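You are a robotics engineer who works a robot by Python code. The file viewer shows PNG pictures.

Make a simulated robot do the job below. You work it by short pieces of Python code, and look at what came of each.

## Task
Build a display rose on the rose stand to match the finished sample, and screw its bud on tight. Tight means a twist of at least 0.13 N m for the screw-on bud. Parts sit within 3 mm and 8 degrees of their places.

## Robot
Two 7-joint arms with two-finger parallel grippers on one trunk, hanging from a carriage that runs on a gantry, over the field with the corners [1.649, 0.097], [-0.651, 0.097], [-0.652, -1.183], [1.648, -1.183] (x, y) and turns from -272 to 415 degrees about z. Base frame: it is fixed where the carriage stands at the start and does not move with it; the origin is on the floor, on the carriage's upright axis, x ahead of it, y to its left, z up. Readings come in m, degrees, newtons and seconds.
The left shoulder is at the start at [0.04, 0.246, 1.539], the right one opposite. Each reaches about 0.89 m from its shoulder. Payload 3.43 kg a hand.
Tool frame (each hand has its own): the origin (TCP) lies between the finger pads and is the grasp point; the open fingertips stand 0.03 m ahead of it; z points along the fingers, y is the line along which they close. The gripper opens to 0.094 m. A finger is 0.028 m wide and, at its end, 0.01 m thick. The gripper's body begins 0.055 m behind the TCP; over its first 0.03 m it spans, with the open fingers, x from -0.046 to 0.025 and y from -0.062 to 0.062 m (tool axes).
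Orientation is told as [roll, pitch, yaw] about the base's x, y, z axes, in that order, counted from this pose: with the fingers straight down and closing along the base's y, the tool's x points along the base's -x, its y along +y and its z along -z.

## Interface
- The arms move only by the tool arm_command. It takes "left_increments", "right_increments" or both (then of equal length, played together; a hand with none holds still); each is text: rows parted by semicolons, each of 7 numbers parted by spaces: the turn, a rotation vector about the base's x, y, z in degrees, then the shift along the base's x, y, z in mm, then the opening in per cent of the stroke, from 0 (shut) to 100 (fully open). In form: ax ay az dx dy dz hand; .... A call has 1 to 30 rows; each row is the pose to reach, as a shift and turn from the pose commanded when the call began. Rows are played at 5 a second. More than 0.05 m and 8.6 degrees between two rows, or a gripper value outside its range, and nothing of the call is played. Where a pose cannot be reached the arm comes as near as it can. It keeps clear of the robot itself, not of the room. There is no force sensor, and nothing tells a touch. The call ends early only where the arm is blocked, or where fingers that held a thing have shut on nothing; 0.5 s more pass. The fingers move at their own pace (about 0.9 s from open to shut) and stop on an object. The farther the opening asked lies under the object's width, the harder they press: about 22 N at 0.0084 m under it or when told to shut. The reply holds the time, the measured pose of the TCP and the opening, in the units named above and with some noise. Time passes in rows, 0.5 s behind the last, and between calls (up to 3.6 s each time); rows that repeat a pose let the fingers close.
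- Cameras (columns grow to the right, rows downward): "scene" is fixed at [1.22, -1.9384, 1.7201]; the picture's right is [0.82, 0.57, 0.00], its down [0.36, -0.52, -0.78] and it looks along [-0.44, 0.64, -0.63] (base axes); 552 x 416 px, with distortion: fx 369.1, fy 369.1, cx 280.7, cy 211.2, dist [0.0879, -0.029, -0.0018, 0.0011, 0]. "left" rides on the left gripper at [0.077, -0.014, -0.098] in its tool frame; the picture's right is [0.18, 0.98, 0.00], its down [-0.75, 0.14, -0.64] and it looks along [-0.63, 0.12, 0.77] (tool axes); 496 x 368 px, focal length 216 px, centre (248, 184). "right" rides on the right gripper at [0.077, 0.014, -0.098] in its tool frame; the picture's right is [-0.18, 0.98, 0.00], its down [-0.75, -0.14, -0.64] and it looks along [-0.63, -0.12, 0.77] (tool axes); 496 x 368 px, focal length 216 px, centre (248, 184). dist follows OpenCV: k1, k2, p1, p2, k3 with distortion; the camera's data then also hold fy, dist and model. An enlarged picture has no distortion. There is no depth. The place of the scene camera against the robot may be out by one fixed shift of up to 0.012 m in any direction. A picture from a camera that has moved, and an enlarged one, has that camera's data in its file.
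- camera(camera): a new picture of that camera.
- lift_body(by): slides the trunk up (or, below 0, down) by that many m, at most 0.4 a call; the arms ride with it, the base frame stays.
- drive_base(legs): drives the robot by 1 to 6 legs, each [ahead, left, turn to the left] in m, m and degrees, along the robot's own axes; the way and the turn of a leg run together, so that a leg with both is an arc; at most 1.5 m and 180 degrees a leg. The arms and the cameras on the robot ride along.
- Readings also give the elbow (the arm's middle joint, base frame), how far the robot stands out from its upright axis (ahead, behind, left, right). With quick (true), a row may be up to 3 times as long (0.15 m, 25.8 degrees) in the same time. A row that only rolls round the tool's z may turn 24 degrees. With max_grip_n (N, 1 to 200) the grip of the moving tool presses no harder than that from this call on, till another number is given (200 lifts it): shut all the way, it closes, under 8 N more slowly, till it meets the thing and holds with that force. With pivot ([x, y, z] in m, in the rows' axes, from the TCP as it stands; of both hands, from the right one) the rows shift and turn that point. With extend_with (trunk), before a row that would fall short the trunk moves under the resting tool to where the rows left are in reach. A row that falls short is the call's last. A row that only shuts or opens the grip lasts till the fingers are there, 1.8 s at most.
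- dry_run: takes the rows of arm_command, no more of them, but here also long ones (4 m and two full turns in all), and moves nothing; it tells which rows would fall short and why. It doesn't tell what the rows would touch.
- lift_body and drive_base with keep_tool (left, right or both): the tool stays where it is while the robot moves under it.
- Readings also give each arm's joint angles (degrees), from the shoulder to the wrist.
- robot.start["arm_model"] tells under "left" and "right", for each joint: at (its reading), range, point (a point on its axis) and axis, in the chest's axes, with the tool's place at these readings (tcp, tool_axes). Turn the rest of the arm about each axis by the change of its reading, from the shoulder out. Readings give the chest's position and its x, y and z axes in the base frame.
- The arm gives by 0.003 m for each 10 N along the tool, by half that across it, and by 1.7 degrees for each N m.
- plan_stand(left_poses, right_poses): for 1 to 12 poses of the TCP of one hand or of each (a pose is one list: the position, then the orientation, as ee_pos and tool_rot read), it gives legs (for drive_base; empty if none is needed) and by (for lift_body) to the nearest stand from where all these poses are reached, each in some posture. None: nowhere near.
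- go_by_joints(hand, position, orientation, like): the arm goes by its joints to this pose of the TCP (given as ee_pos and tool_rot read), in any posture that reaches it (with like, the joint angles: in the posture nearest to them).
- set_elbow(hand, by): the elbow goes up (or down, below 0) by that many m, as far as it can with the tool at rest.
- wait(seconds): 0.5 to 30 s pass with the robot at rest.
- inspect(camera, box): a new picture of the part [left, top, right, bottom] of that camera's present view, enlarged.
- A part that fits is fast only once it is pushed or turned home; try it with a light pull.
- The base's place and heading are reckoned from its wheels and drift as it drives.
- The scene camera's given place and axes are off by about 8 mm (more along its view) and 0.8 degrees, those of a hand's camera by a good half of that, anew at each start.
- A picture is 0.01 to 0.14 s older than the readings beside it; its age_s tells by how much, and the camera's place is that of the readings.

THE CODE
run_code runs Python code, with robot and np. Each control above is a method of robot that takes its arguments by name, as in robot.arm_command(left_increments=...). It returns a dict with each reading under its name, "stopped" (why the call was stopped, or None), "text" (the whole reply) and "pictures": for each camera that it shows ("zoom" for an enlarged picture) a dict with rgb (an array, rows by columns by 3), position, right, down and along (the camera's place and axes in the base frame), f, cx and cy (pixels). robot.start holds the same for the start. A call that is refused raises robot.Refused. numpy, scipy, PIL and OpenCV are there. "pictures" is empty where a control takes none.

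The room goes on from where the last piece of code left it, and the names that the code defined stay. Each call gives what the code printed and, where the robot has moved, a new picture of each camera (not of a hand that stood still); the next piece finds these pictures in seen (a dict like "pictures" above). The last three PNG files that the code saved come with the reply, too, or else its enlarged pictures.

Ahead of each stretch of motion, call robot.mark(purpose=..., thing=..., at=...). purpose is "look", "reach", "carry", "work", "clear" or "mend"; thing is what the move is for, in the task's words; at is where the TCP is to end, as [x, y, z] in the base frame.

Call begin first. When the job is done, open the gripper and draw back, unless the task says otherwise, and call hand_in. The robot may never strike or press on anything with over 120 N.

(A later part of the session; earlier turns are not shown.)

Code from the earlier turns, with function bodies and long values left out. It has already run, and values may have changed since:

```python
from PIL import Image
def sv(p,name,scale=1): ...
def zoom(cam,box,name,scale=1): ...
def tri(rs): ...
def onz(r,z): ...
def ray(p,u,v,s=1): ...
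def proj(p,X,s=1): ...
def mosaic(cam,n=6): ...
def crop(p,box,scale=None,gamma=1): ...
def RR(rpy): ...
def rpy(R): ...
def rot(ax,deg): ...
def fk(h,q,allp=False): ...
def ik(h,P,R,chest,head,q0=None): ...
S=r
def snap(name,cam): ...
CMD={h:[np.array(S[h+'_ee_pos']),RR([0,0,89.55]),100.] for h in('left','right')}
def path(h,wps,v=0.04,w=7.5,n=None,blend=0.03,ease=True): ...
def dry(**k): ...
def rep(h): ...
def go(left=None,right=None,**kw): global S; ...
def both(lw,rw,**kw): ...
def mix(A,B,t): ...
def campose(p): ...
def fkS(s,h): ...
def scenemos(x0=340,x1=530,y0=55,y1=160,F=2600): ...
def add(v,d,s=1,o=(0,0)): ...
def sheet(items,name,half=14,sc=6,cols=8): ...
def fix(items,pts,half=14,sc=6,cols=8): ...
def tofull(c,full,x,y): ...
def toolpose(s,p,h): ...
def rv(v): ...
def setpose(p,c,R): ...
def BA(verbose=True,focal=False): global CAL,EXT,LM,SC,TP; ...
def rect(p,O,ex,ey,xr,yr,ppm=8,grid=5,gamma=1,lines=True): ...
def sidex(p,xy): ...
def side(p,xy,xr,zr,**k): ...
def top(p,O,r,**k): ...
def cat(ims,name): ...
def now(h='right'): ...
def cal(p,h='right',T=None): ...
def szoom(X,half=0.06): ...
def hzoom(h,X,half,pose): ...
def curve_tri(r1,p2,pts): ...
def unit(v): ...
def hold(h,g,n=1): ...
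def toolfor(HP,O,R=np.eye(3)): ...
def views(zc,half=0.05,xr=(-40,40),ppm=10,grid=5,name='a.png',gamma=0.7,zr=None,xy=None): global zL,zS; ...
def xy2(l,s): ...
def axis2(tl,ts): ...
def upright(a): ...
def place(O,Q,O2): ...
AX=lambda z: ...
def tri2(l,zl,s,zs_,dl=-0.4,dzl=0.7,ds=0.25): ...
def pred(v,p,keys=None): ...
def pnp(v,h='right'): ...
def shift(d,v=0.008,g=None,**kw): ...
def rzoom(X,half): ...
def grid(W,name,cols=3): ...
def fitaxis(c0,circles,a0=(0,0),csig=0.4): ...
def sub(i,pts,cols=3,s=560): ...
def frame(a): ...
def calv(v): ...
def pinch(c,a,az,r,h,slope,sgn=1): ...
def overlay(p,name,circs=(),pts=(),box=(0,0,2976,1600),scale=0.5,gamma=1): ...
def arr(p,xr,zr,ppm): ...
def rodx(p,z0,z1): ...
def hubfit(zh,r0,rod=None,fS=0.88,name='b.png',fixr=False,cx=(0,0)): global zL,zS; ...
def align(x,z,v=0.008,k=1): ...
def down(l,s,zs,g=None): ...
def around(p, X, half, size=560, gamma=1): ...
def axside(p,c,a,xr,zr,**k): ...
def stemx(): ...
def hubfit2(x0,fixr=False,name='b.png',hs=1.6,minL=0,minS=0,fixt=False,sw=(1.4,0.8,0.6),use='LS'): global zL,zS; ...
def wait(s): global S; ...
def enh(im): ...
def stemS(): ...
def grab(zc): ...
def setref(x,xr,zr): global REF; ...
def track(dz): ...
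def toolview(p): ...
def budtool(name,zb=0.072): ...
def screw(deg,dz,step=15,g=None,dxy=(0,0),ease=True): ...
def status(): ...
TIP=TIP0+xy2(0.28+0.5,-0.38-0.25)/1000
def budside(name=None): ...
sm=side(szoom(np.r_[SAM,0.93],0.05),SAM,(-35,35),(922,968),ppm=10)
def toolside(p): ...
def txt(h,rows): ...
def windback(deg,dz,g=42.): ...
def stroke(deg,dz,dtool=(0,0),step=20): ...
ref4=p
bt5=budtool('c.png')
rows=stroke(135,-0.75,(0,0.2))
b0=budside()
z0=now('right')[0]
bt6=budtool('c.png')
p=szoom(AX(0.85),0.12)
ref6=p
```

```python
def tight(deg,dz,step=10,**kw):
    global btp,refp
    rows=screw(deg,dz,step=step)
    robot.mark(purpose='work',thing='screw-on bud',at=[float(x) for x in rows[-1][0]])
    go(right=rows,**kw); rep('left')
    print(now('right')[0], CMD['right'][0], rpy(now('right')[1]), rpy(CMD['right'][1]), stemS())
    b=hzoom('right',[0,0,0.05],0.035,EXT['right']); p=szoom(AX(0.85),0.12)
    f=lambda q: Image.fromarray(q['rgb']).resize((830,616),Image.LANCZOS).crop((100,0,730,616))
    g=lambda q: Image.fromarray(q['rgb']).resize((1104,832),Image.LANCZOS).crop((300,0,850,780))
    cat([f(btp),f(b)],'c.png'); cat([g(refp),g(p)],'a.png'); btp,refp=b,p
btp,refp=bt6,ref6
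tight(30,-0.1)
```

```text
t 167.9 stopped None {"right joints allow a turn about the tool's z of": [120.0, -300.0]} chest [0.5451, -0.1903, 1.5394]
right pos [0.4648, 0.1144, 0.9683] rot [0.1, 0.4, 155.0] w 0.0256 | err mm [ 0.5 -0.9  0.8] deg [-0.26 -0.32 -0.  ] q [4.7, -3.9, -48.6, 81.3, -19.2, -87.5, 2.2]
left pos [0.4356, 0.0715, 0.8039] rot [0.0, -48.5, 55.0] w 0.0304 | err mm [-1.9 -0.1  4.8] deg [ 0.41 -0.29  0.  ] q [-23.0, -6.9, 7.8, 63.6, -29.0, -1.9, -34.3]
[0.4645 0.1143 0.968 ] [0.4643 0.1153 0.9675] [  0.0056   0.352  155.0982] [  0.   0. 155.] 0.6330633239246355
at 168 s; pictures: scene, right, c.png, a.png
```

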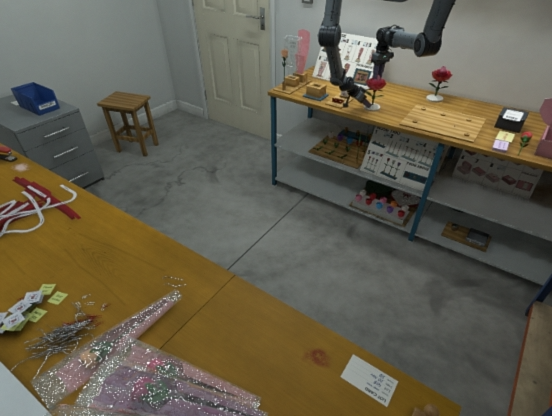

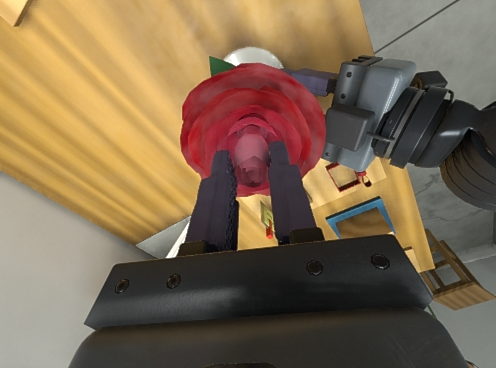

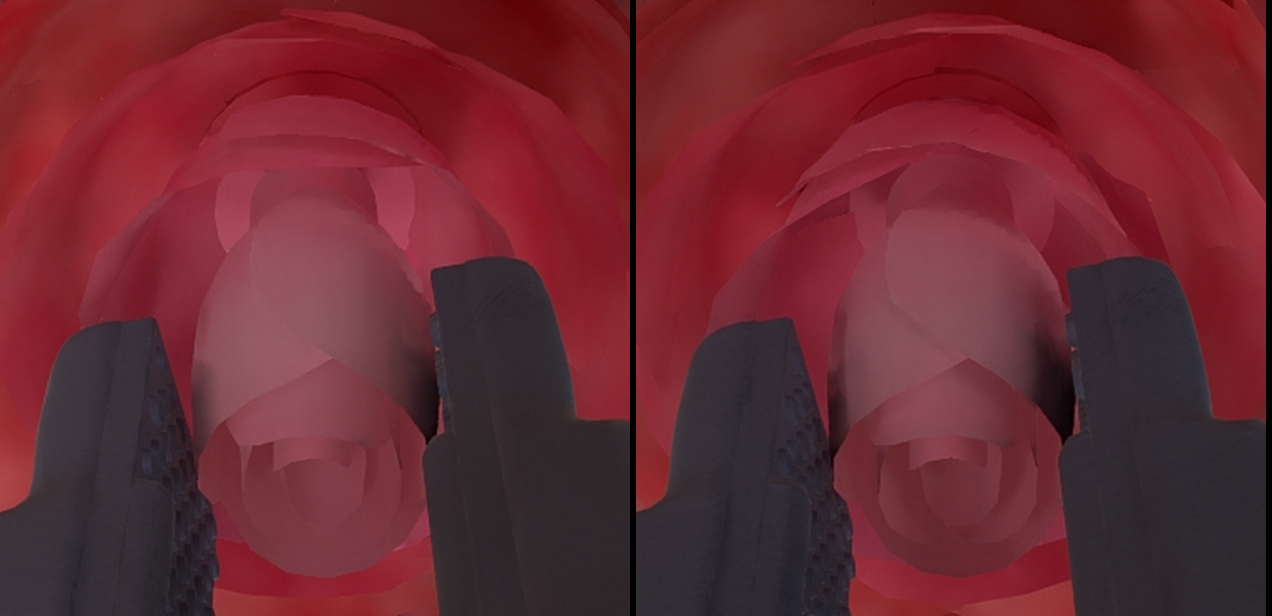

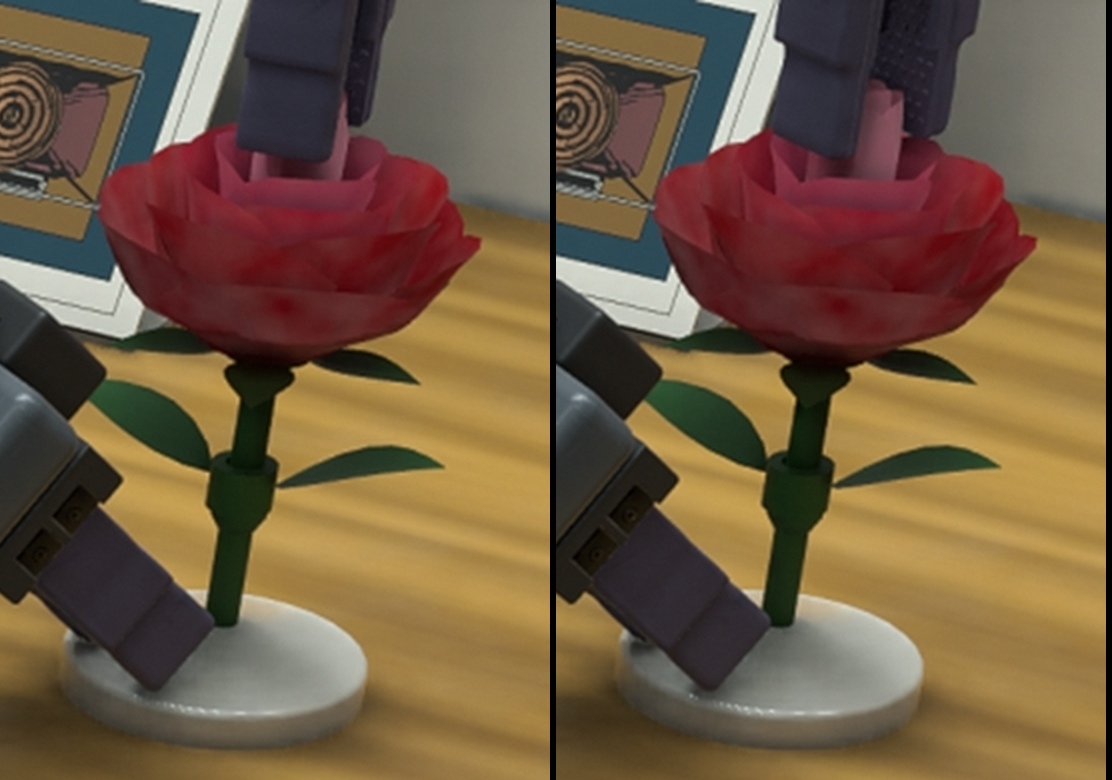

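```python
tight(30,-0.1)
```

```text
t 169.0 stopped None {"right joints allow a turn about the tool's z of": [90.0, -330.0]} chest [0.5452, -0.1903, 1.5394]
right pos [0.4646, 0.1142, 0.9682] rot [-0.3, 0.1, 124.9] w 0.0256 | err mm [ 0.3 -1.1  0.8] deg [ 0.09 -0.3  -0.1 ] q [3.7, -3.9, -50.9, 82.1, -4.2, -87.6, 19.9]
left pos [0.4356, 0.0715, 0.8039] rot [0.0, -48.5, 55.0] w 0.0304 | err mm [-1.9 -0.1  4.8] deg [ 0.41 -0.29  0.  ] q [-23.0, -6.9, 7.8, 63.6, -29.0, -1.9, -34.3]
[0.4646 0.1142 0.9677] [0.4643 0.1153 0.9674] [ -0.2798   0.0868 124.78  ] [  0.   0. 125.] 0.6400928081802855
at 169 s; pictures: scene, right, c.png, a.png
```

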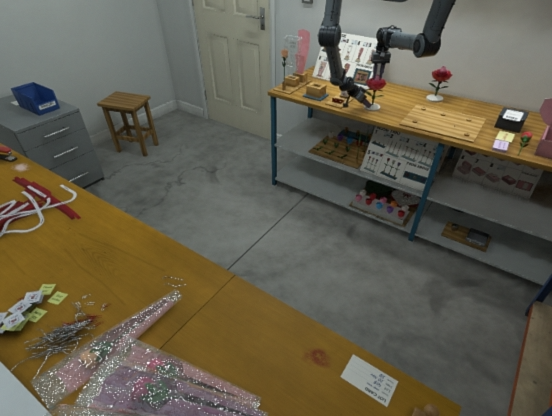

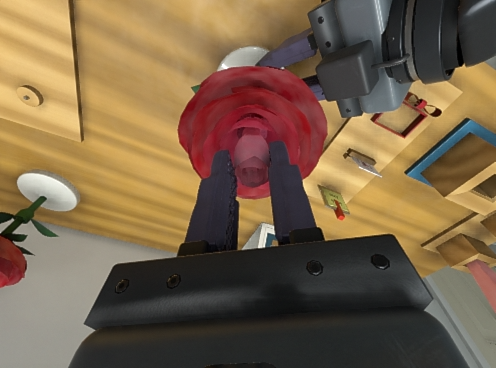

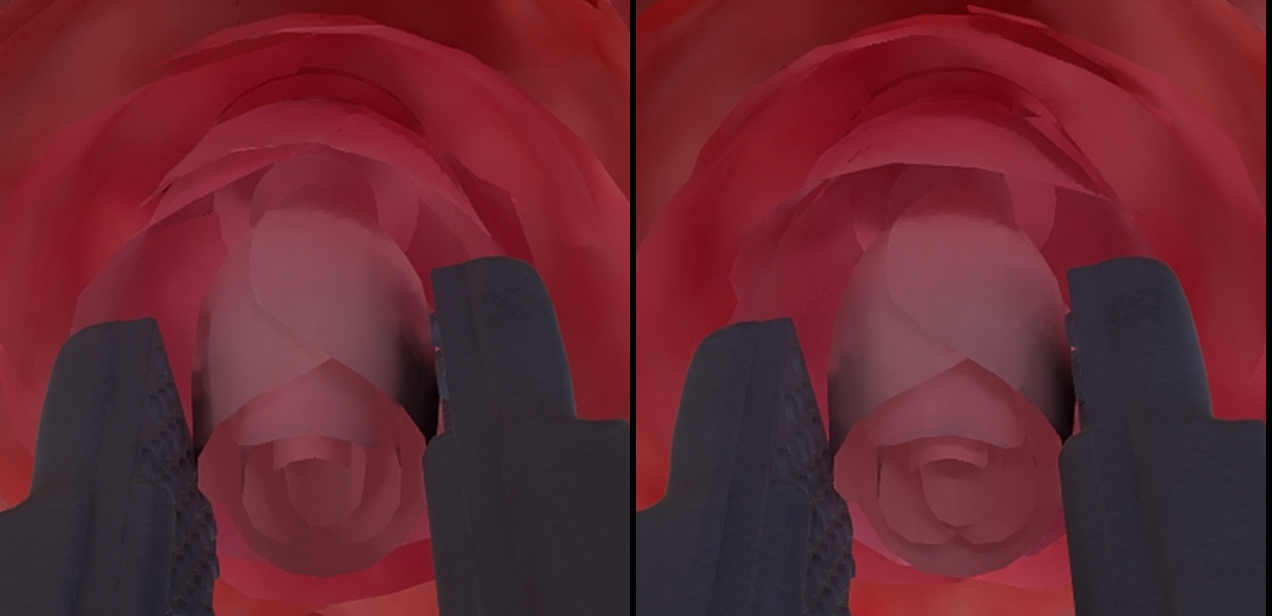

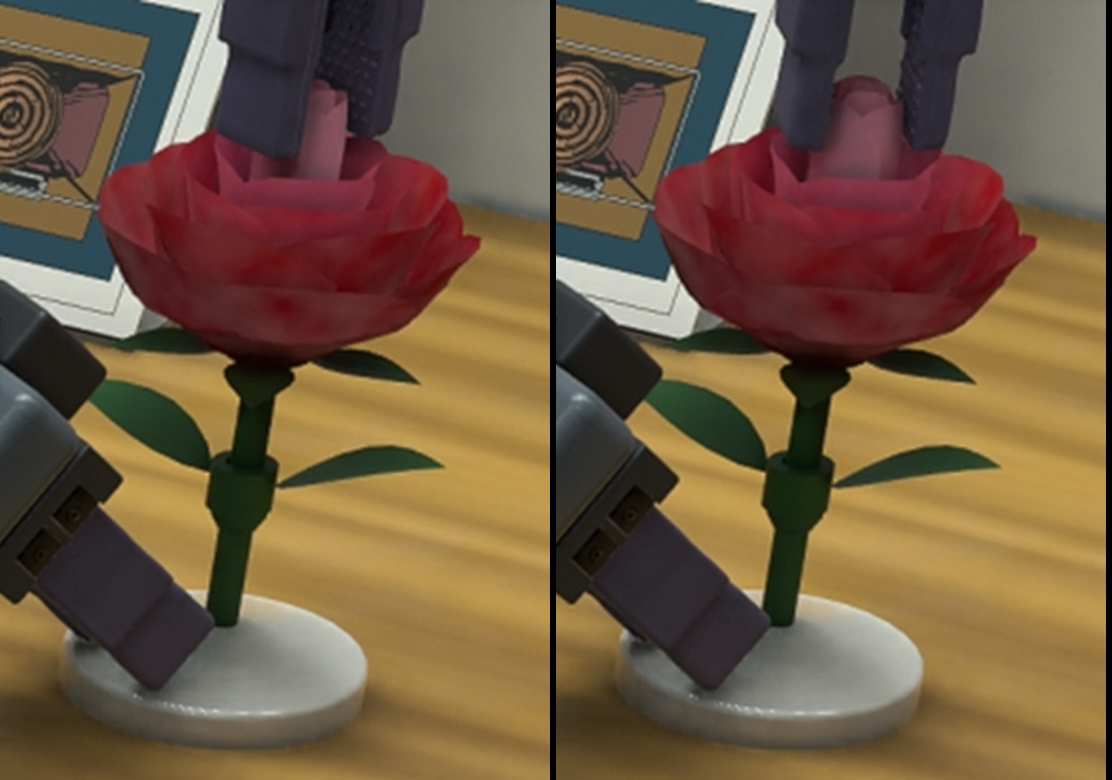

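```python
b0=budside()
tight(45,-0.2,step=12)
cat([sm,b0,budside()],'b.png')
```

```text
t 170.3 stopped None {"right joints allow a turn about the tool's z of": [50.0, -360.0]} chest [0.5451, -0.1903, 1.5394]
right pos [0.4648, 0.1143, 0.968] rot [-0.1, -0.1, 80.1] w 0.0256 | err mm [ 0.5 -1.   0.8] deg [ 0.08 -0.12  0.1 ] q [2.9, -5.1, -53.9, 81.5, 17.8, -87.3, 45.7]
left pos [0.4356, 0.0715, 0.8039] rot [0.0, -48.5, 55.0] w 0.0304 | err mm [-1.9 -0.1  4.8] deg [ 0.41 -0.29  0.  ] q [-23.0, -6.9, 7.8, 63.6, -29.0, -1.9, -34.3]
[0.4644 0.1136 0.9678] [0.4643 0.1153 0.9672] [-0.1502 -0.1109 80.0595] [ 0.  0. 80.] 0.6377890787001461
at 170 s; pictures: scene, right, c.png, a.png
```

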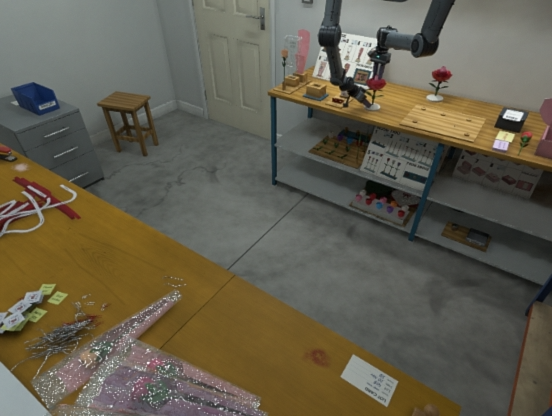

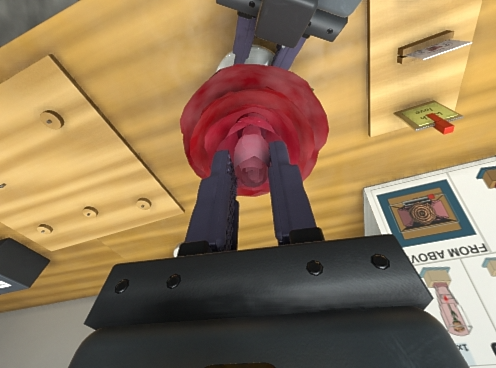

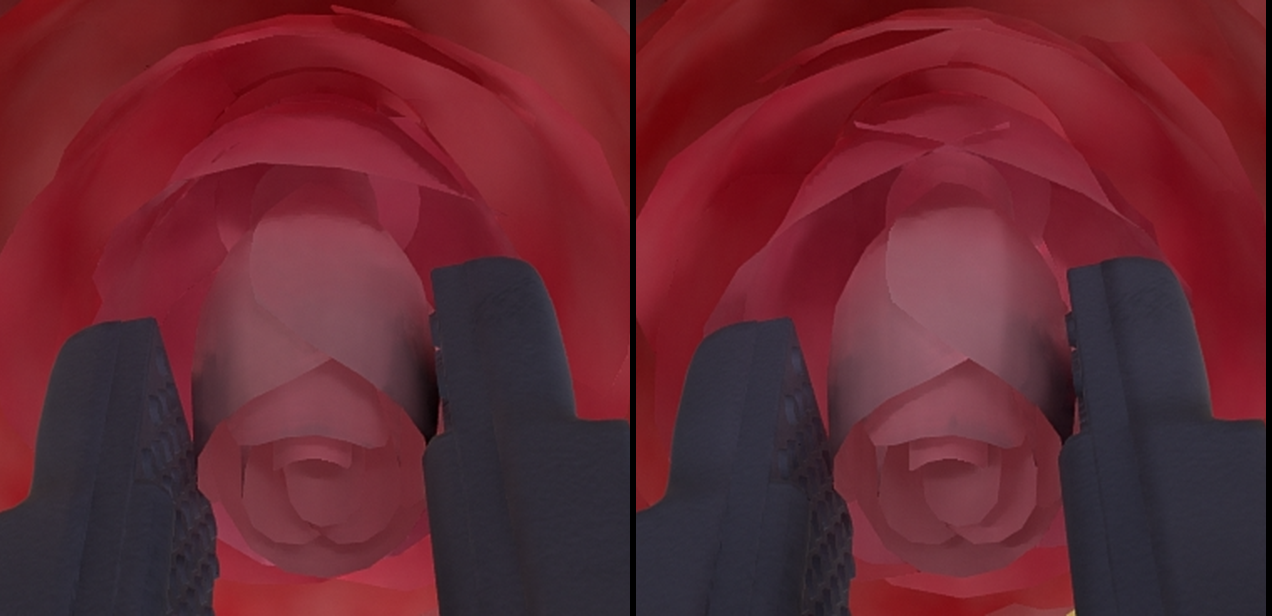

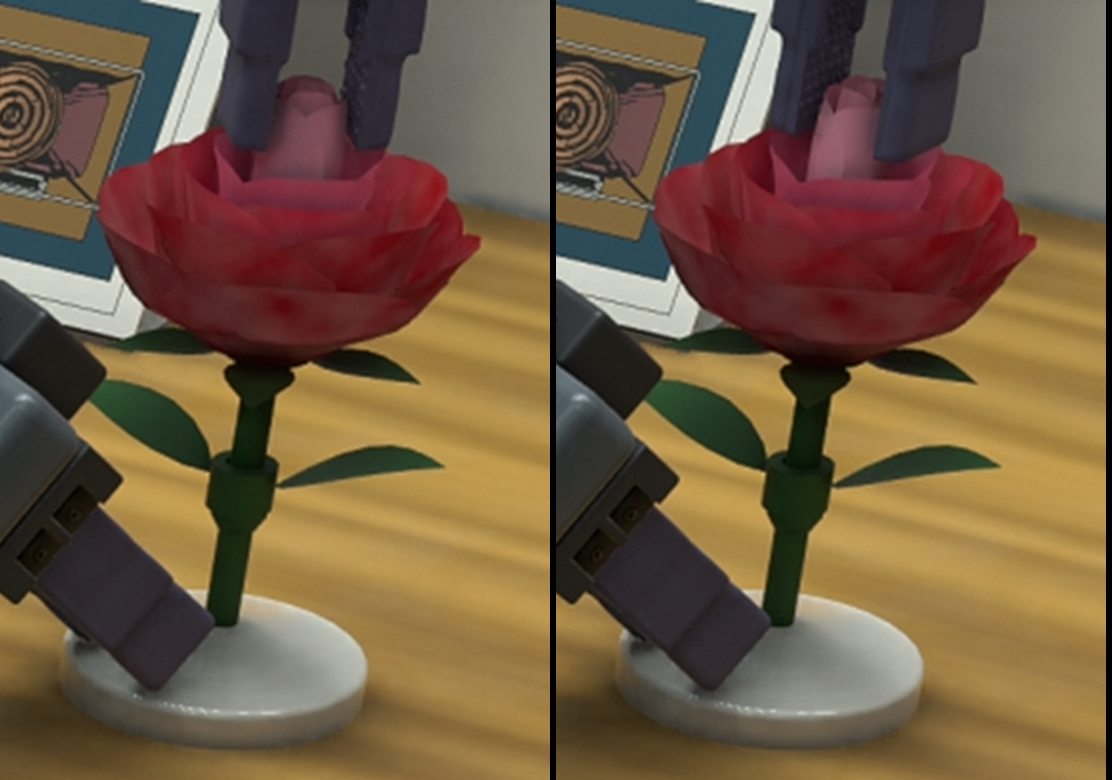

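```python
cat([sm,budside()],'b.png')
for d in (45,60,90,120,150):
    print(d,end=' '); dry(right=screw(d,-0.3,step=15))
print(S['text'])
```

```text
45 every row is in reach
60 every row is in reach
90 every row is in reach
120 every row is in reach
150 every row is in reach
time: 170.3
left_ee_pos: [0.4356, 0.0715, 0.8039]
left_tool_rot: [0.0, -48.5, 55.0]
left_width: 0.0304
left_joint angles: [-23.0, -6.9, 7.8, 63.6, -29.0, -1.9, -34.3]
left_elbow: [0.3316, -0.2534, 1.2178]
right_ee_pos: [0.4648, 0.1143, 0.968]
right_tool_rot: [-0.1, -0.1, 80.1]
right_width: 0.0256
right_joint angles: [2.9, -5.1, -53.9, 81.5, 17.8, -87.3, 45.7]
right_elbow: [0.736, -0.1157, 1.2074]
right joints allow a turn about the tool's z of: [50.0, -360.0]
trunk travel left (down, up): [-0.692, 0.089]
robot x, y, heading: [0.5452, -0.188, 89.6]
stands out: [0.357, 0.141, 0.31, 0.311]
chest position: [0.5451, -0.1903, 1.5394]
chest axes: [[0.0092, 1.0, 0.0], [-1.0, 0.0092, 0.0002], [0.0002, 0.0, 1.0]]
at 170 s; pictures: scene, b.png
```

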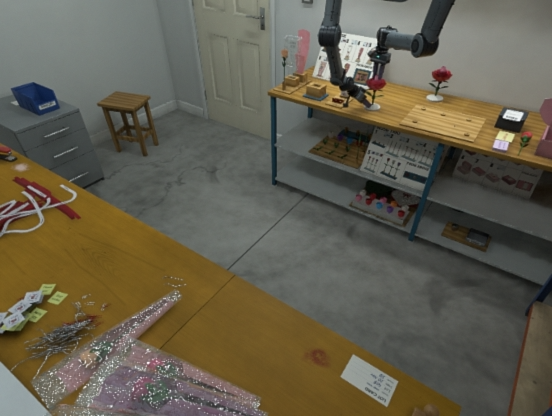

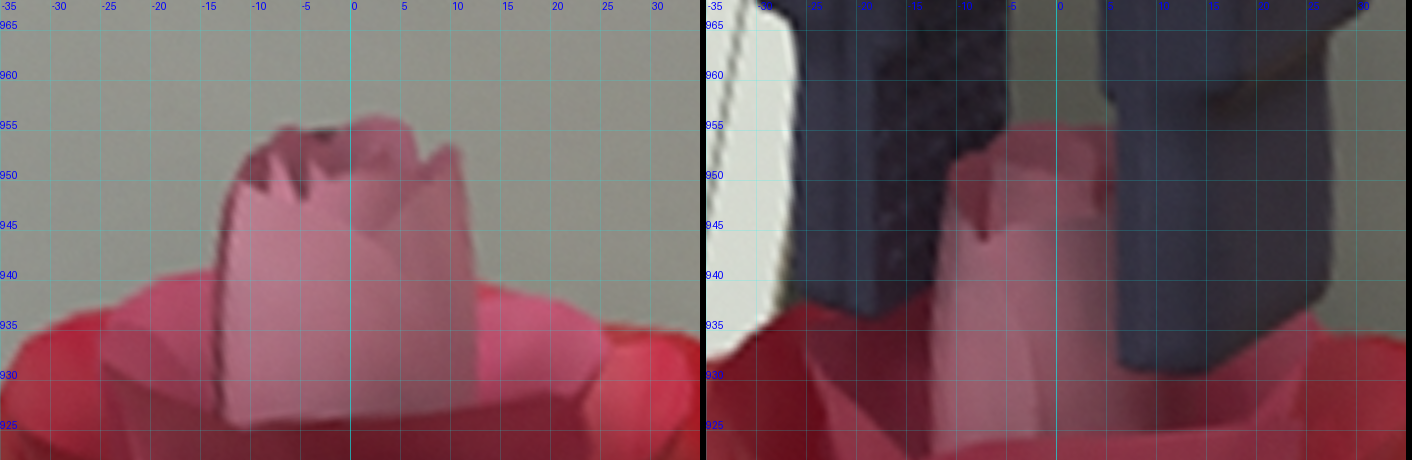

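```python
tight(45,-0.2,step=12)
```

```text
t 171.6 stopped None {"right joints allow a turn about the tool's z of": [0.0, -360.0]} chest [0.5452, -0.1903, 1.5394]
right pos [0.4639, 0.1129, 0.9675] rot [-0.1, -0.1, 35.1] w 0.0256 | err mm [-0.4 -2.4  0.5] deg [-0.02 -0.14  0.1 ] q [2.7, -8.2, -55.6, 78.7, 39.8, -86.2, 70.6]
left pos [0.4356, 0.0715, 0.8039] rot [0.0, -48.4, 55.1] w 0.0304 | err mm [-1.9 -0.1  4.8] deg [ 0.33 -0.23  0.1 ] q [-23.0, -6.9, 7.9, 63.6, -29.0, -1.9, -34.3]
[0.4642 0.114  0.9672] [0.4643 0.1153 0.967 ] [-0.088  -0.1095 35.0578] [ 0.  0. 35.] 0.6634631243938856
at 172 s; pictures: scene, right, c.png, a.png
```

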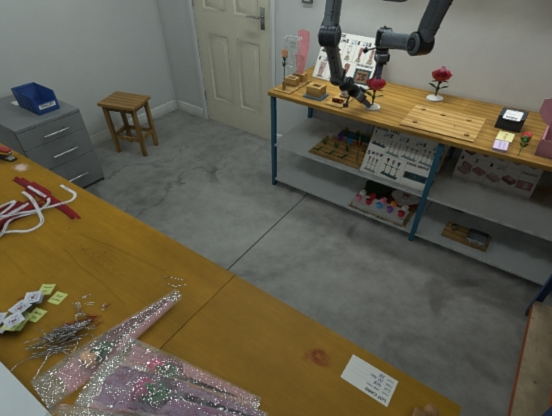

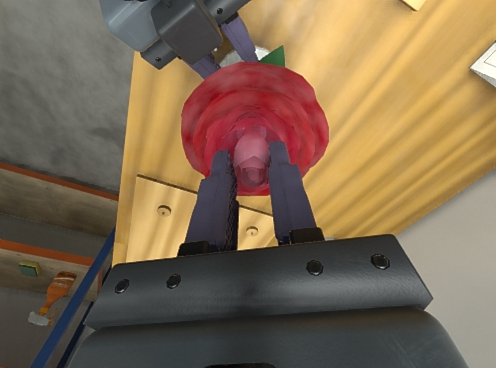

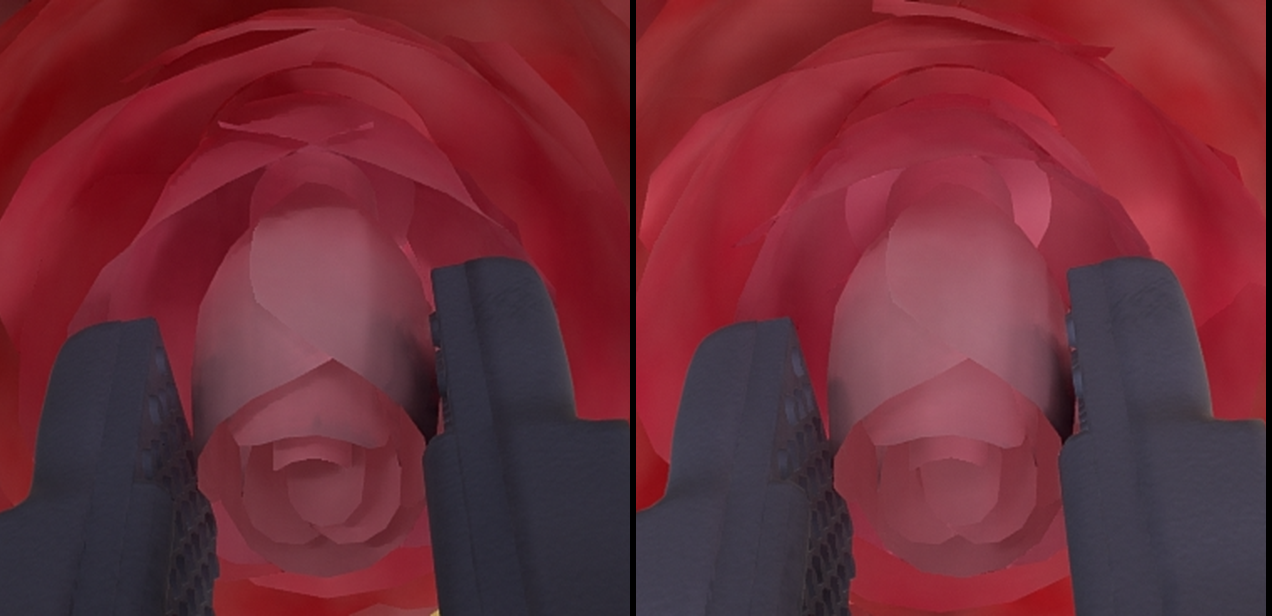

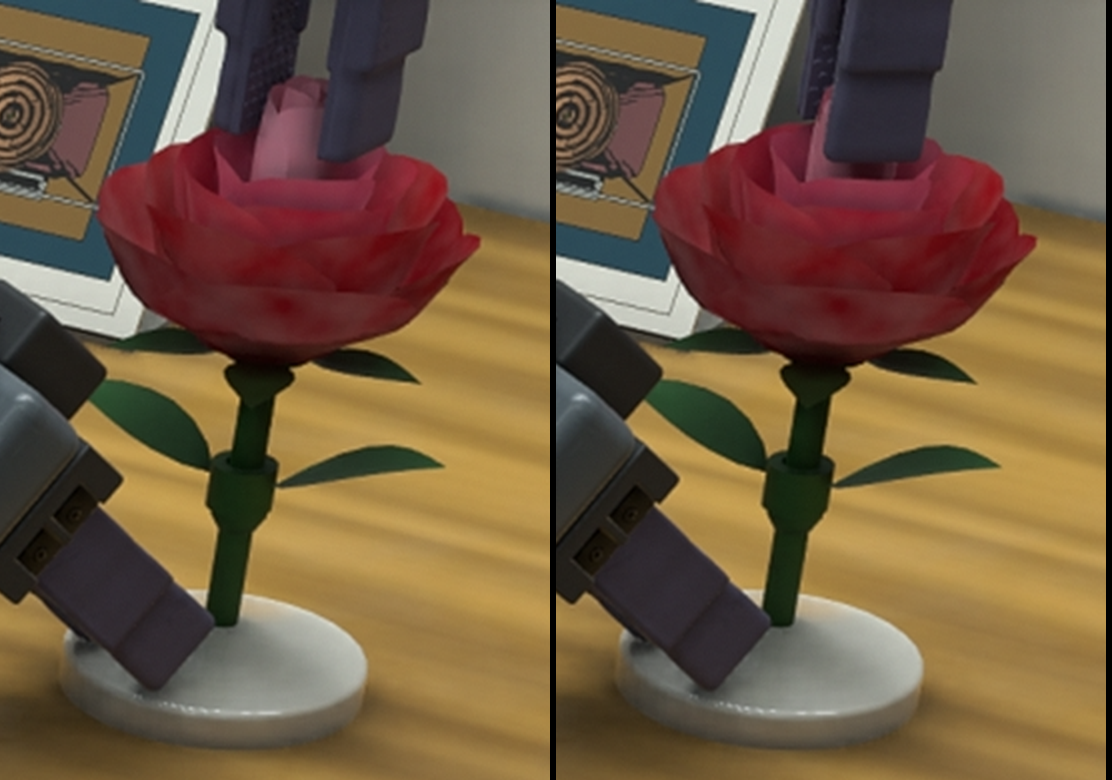

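```python
for d in (45,90,120,135):
    print(d,end=' '); dry(right=screw(d,-0.3,step=12))
BTS=[bt6,btp]
tight(45,-0.25,step=12); BTS.append(btp)
```

```text
45 every row is in reach
90 every row is in reach
120 right hand would fall short: row 10, 11 (row 10: the arm would meet the robot's body; short by 0.0 m and 11.0 degrees; another posture of the arm reaches the last pose; with extend_with the robot looks for a place from which the rows are in reach)
135 right hand would fall short: row 11, 12, 13 (row 11: the arm would meet the robot's body; short by 0.001 m and 14.0 degrees; another posture of the arm reaches the last pose; with extend_with the robot looks for a place from which the rows are in reach)
t 172.9 stopped None {"right joints allow a turn about the tool's z of": [0.0, -360.0]} chest [0.5451, -0.1903, 1.539]
right pos [0.4638, 0.113, 0.9672] rot [0.0, -0.1, -9.8] w 0.0256 | err mm [-0.5 -2.3  0.4] deg [-0.02 -0.1   0.2 ] q [2.6, -8.6, -55.6, 78.3, 42.0, -85.9, 113.4]
left pos [0.4356, 0.0716, 0.8039] rot [0.0, -48.3, 55.0] w 0.0304 | err mm [-1.9  0.   4.8] deg [ 0.25 -0.17 -0.  ] q [-23.1, -6.9, 7.9, 63.7, -29.0, -1.9, -34.2]
[0.4642 0.1134 0.9673] [0.4643 0.1153 0.9668] [-0.0082 -0.0817 -9.8534] [  0.   0. -10.] 0.6682872558490347
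at 173 s; pictures: scene, right, c.png, a.png
```

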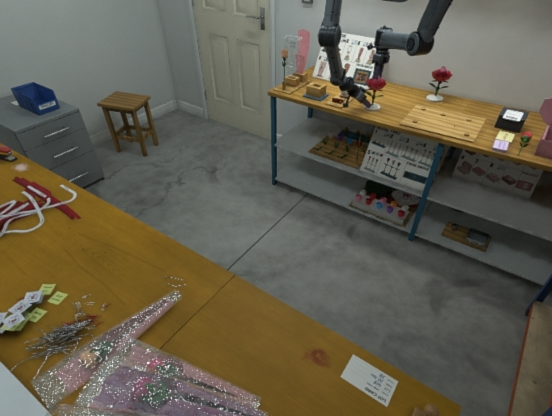

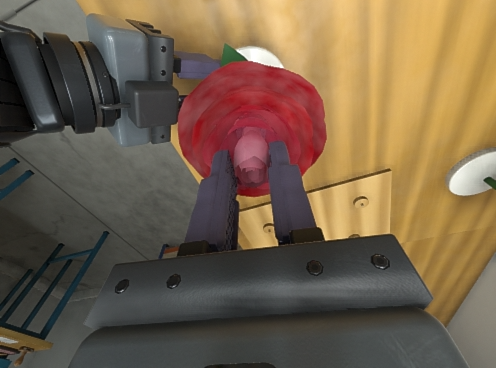

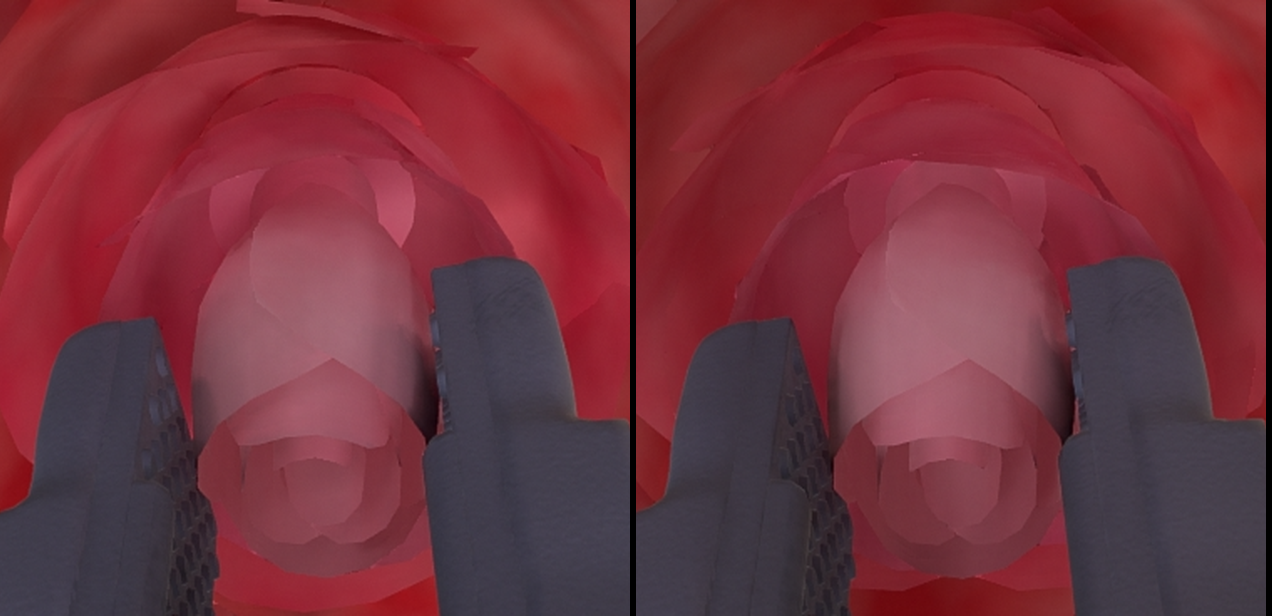

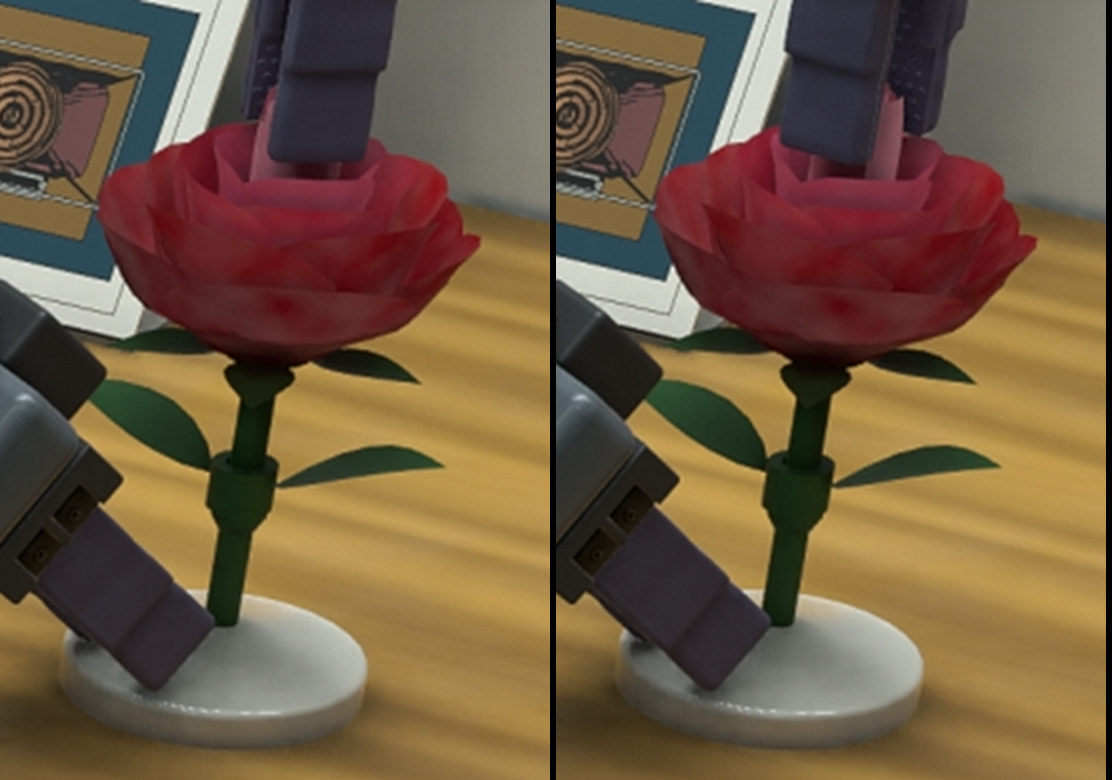

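```python
tight(30,-0.15,step=12); BTS.append(btp)
cat([side(ref4,TIP,(-35,35),(922,968),ppm=10),budside()],'b.png')
```

```text
t 174.1 stopped None {"right joints allow a turn about the tool's z of": [0.0, -360.0]} chest [0.5447, -0.1894, 1.5381]
right pos [0.4639, 0.1131, 0.967] rot [0.1, 0.0, -40.0] w 0.0256 | err mm [-0.4 -2.2  0.4] deg [ 0.08 -0.06 -0.  ] q [2.5, -9.0, -55.7, 78.0, 44.2, -85.6, 141.6]
left pos [0.4356, 0.0716, 0.8039] rot [0.0, -48.3, 55.0] w 0.0304 | err mm [-1.9  0.   4.8] deg [ 0.25 -0.17 -0.  ] q [-23.1, -6.9, 7.9, 63.9, -29.0, -2.0, -34.2]
[0.4642 0.1138 0.9661] [0.4643 0.1153 0.9666] [  0.0726   0.0222 -40.0846] [  0.   0. -40.] 0.6696935808154403
at 174 s; pictures: scene, right, c.png, a.png, b.png
```

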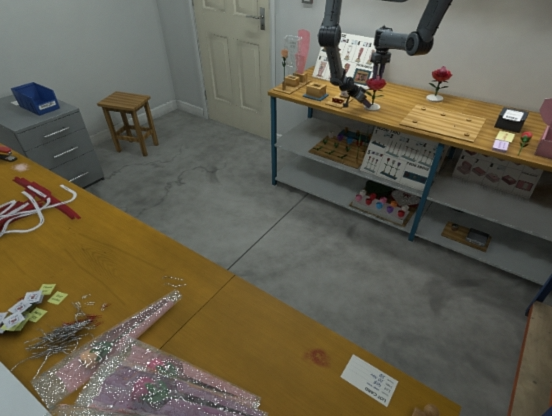

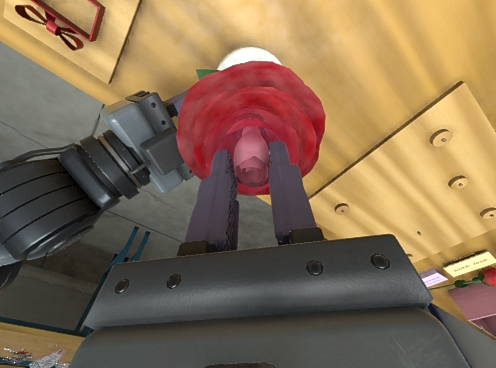

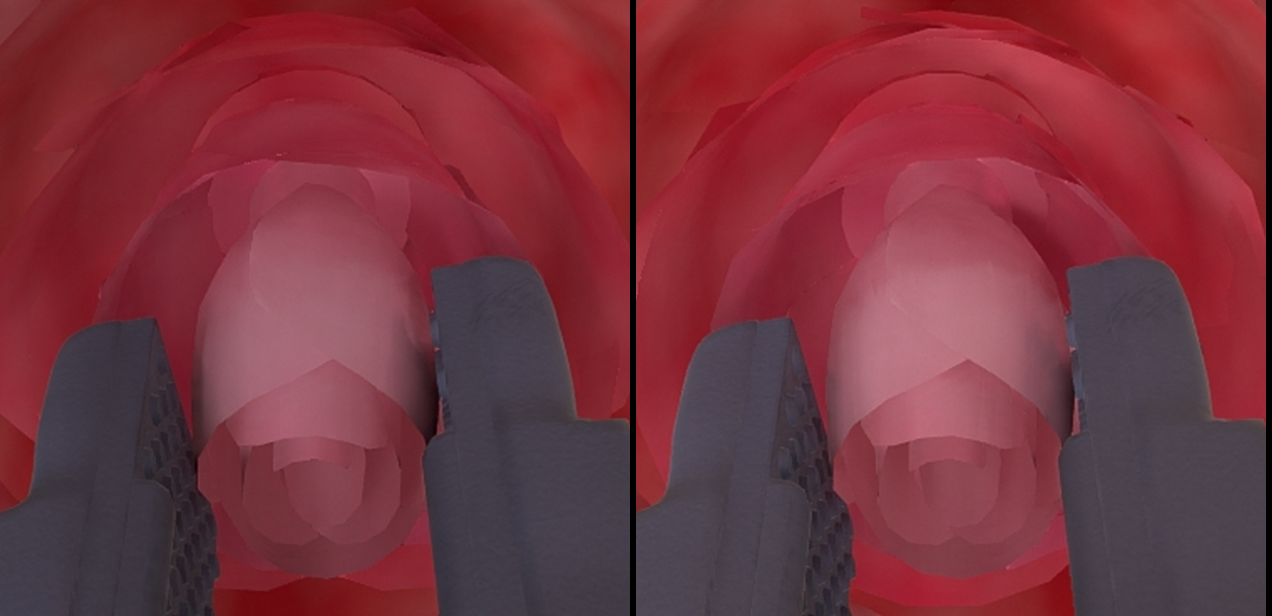

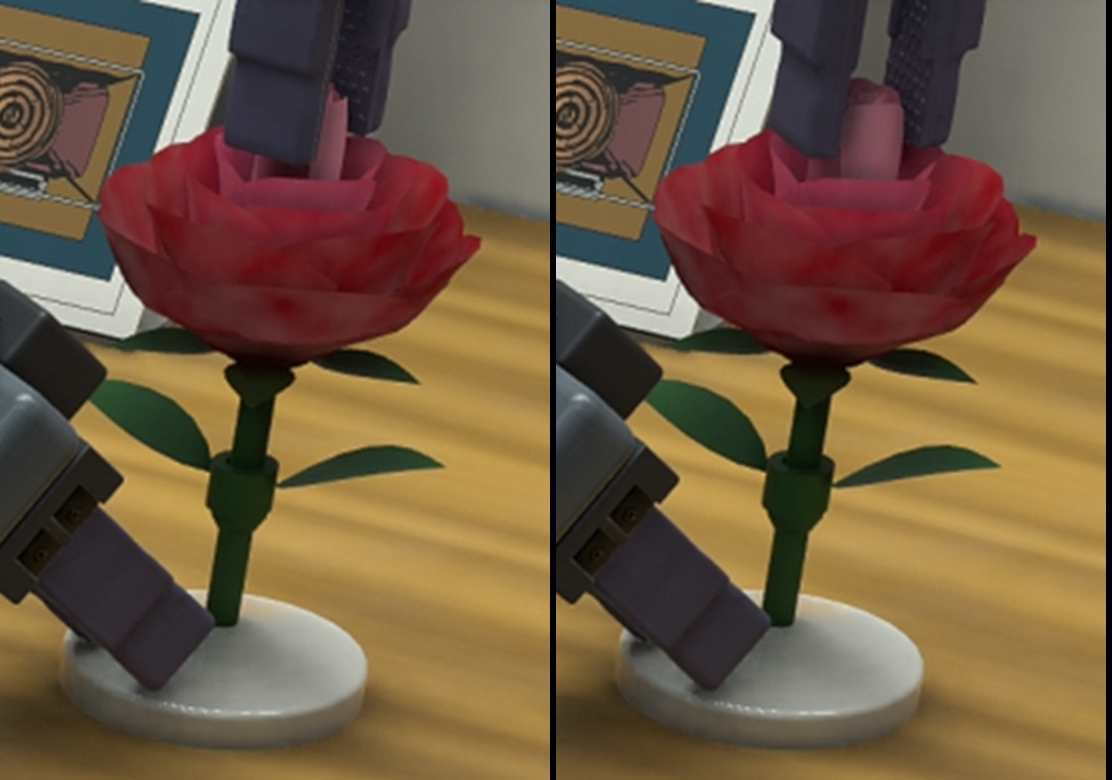

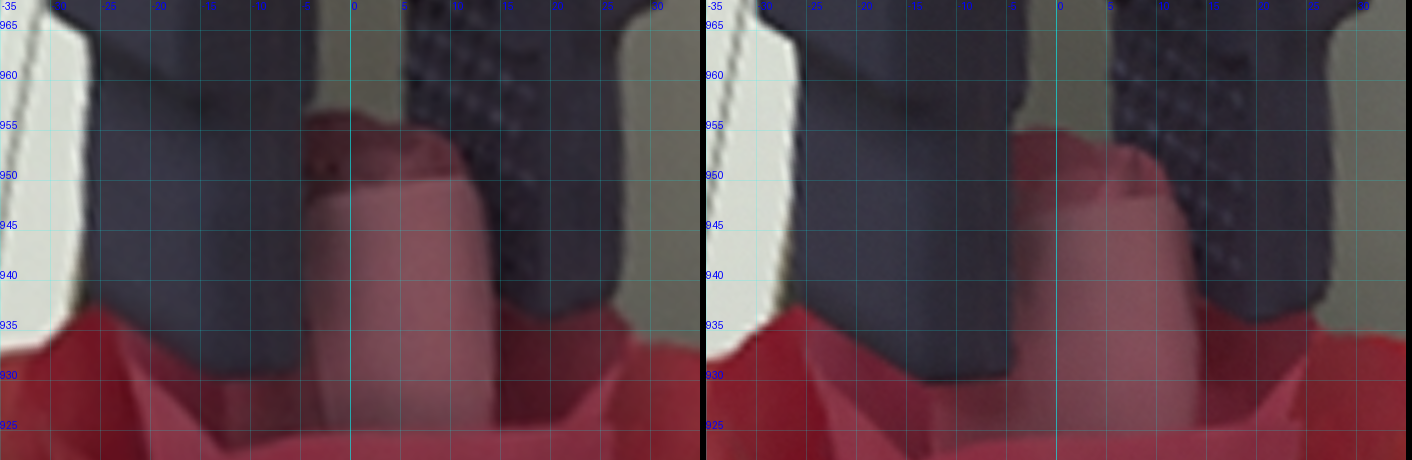

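```python
cat([side(ref4,TIP,(-35,35),(922,968),ppm=10),side(refp,TIP,(-35,35),(922,968),ppm=10)],'d.png')
cat([sm,budside()],'e.png')
f=lambda q: Image.fromarray(q['rgb']).resize((830,616),Image.LANCZOS).crop((100,0,730,616))
cat([f(bt5),f(btp)],'f.png')
```

```text
at 174 s; pictures: d.png, e.png, f.png
```

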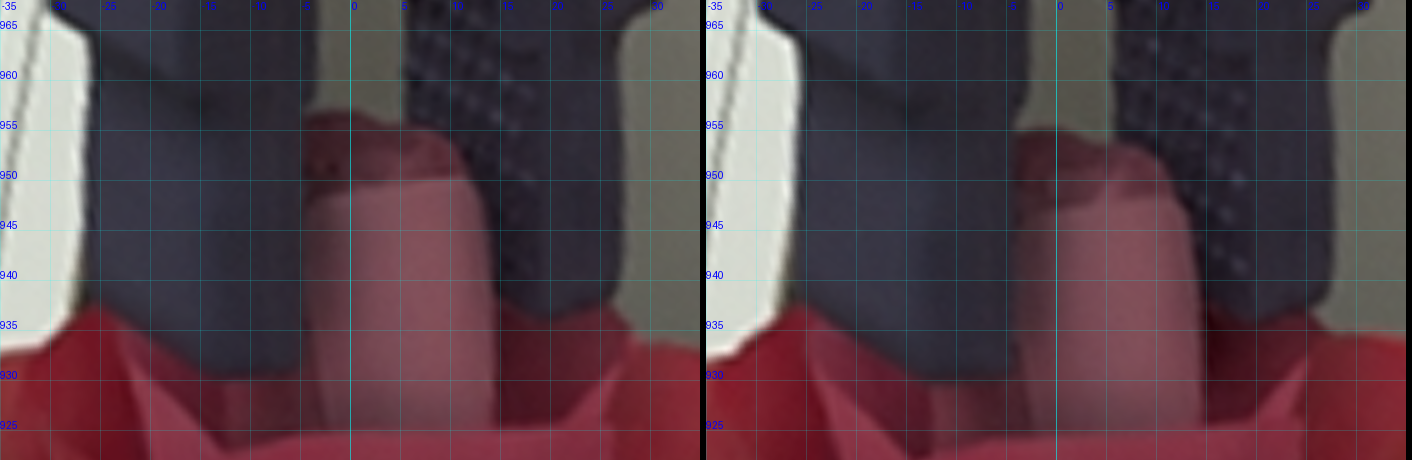

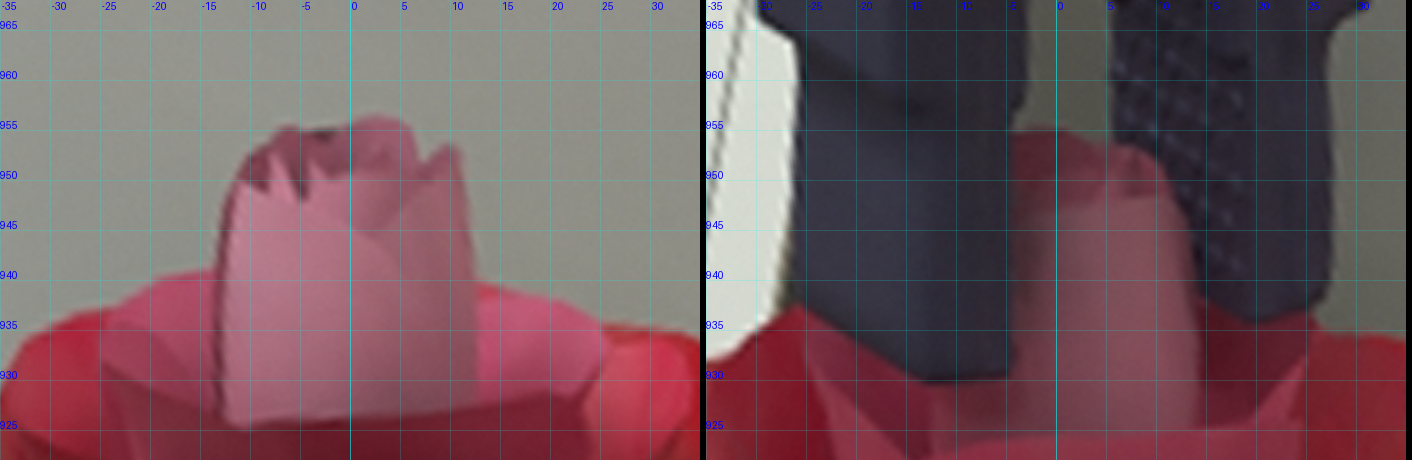

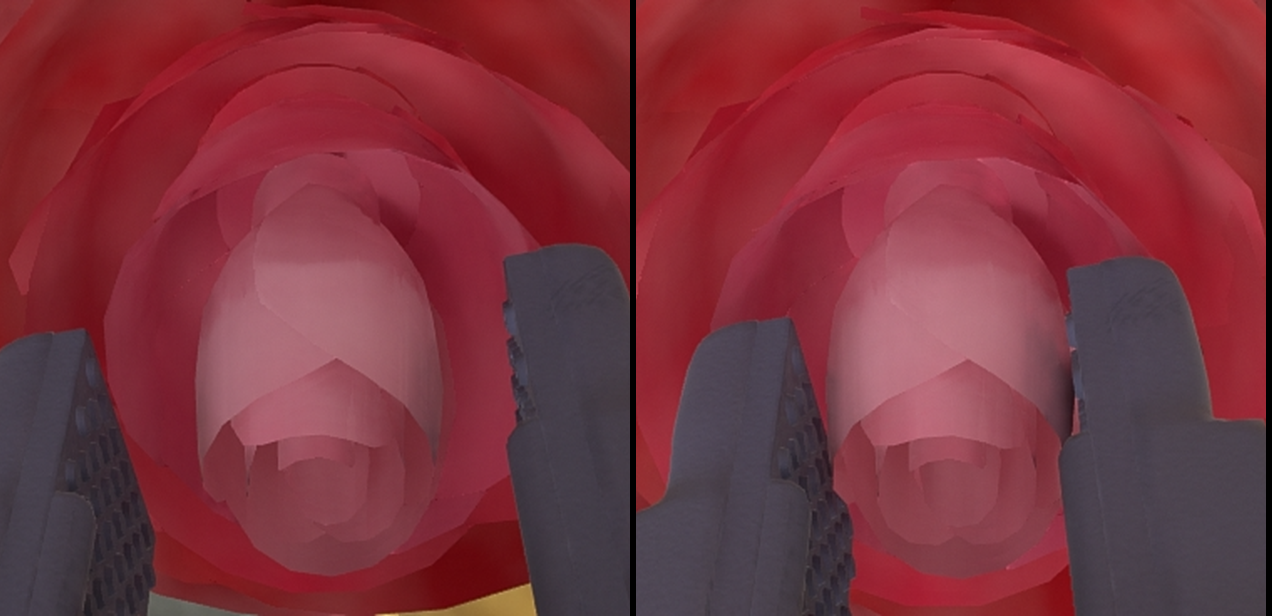

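```python
rows=windback(240,0.3)
rows=[(a-[0,0,0]*np.ones(3),b,c) for a,b,c in rows]
dry(right=rows)
robot.mark(purpose='reach',thing='screw-on bud',at=[float(x) for x in rows[-1][0]])
b0=budside(); z0=now('right')[0]
go(right=rows); rep('left')
print(z0, now('right')[0], CMD['right'][0], rpy(now('right')[1]), stemS())
cat([b0,budside()],'b.png'); bt7=budtool('c.png')
```

```text
every row is in reach
t 177.6 stopped None {"right joints allow a turn about the tool's z of": [240.0, -250.0]} chest [0.5447, -0.1894, 1.538]
right pos [0.4635, 0.1127, 0.9672] rot [0.1, 0.2, -159.6] w 0.0398 | err mm [-0.8 -2.6  0.3] deg [-0.02 -0.22  0.4 ] q [17.9, -4.5, -52.6, 71.1, -70.0, -77.9, 10.4]
left pos [0.4356, 0.0717, 0.8039] rot [0.1, -48.4, 54.9] w 0.0304 | err mm [-1.9  0.1  4.8] deg [ 0.37 -0.18 -0.03] q [-23.1, -6.9, 7.8, 63.9, -29.0, -2.0, -34.2]
[0.4642 0.1138 0.9661] [0.4637 0.1136 0.9668] [0.4643 0.1153 0.9669] [   0.0785    0.1881 -159.6131] 0.7111134888253874
at 178 s; pictures: scene, right, b.png, c.png
```

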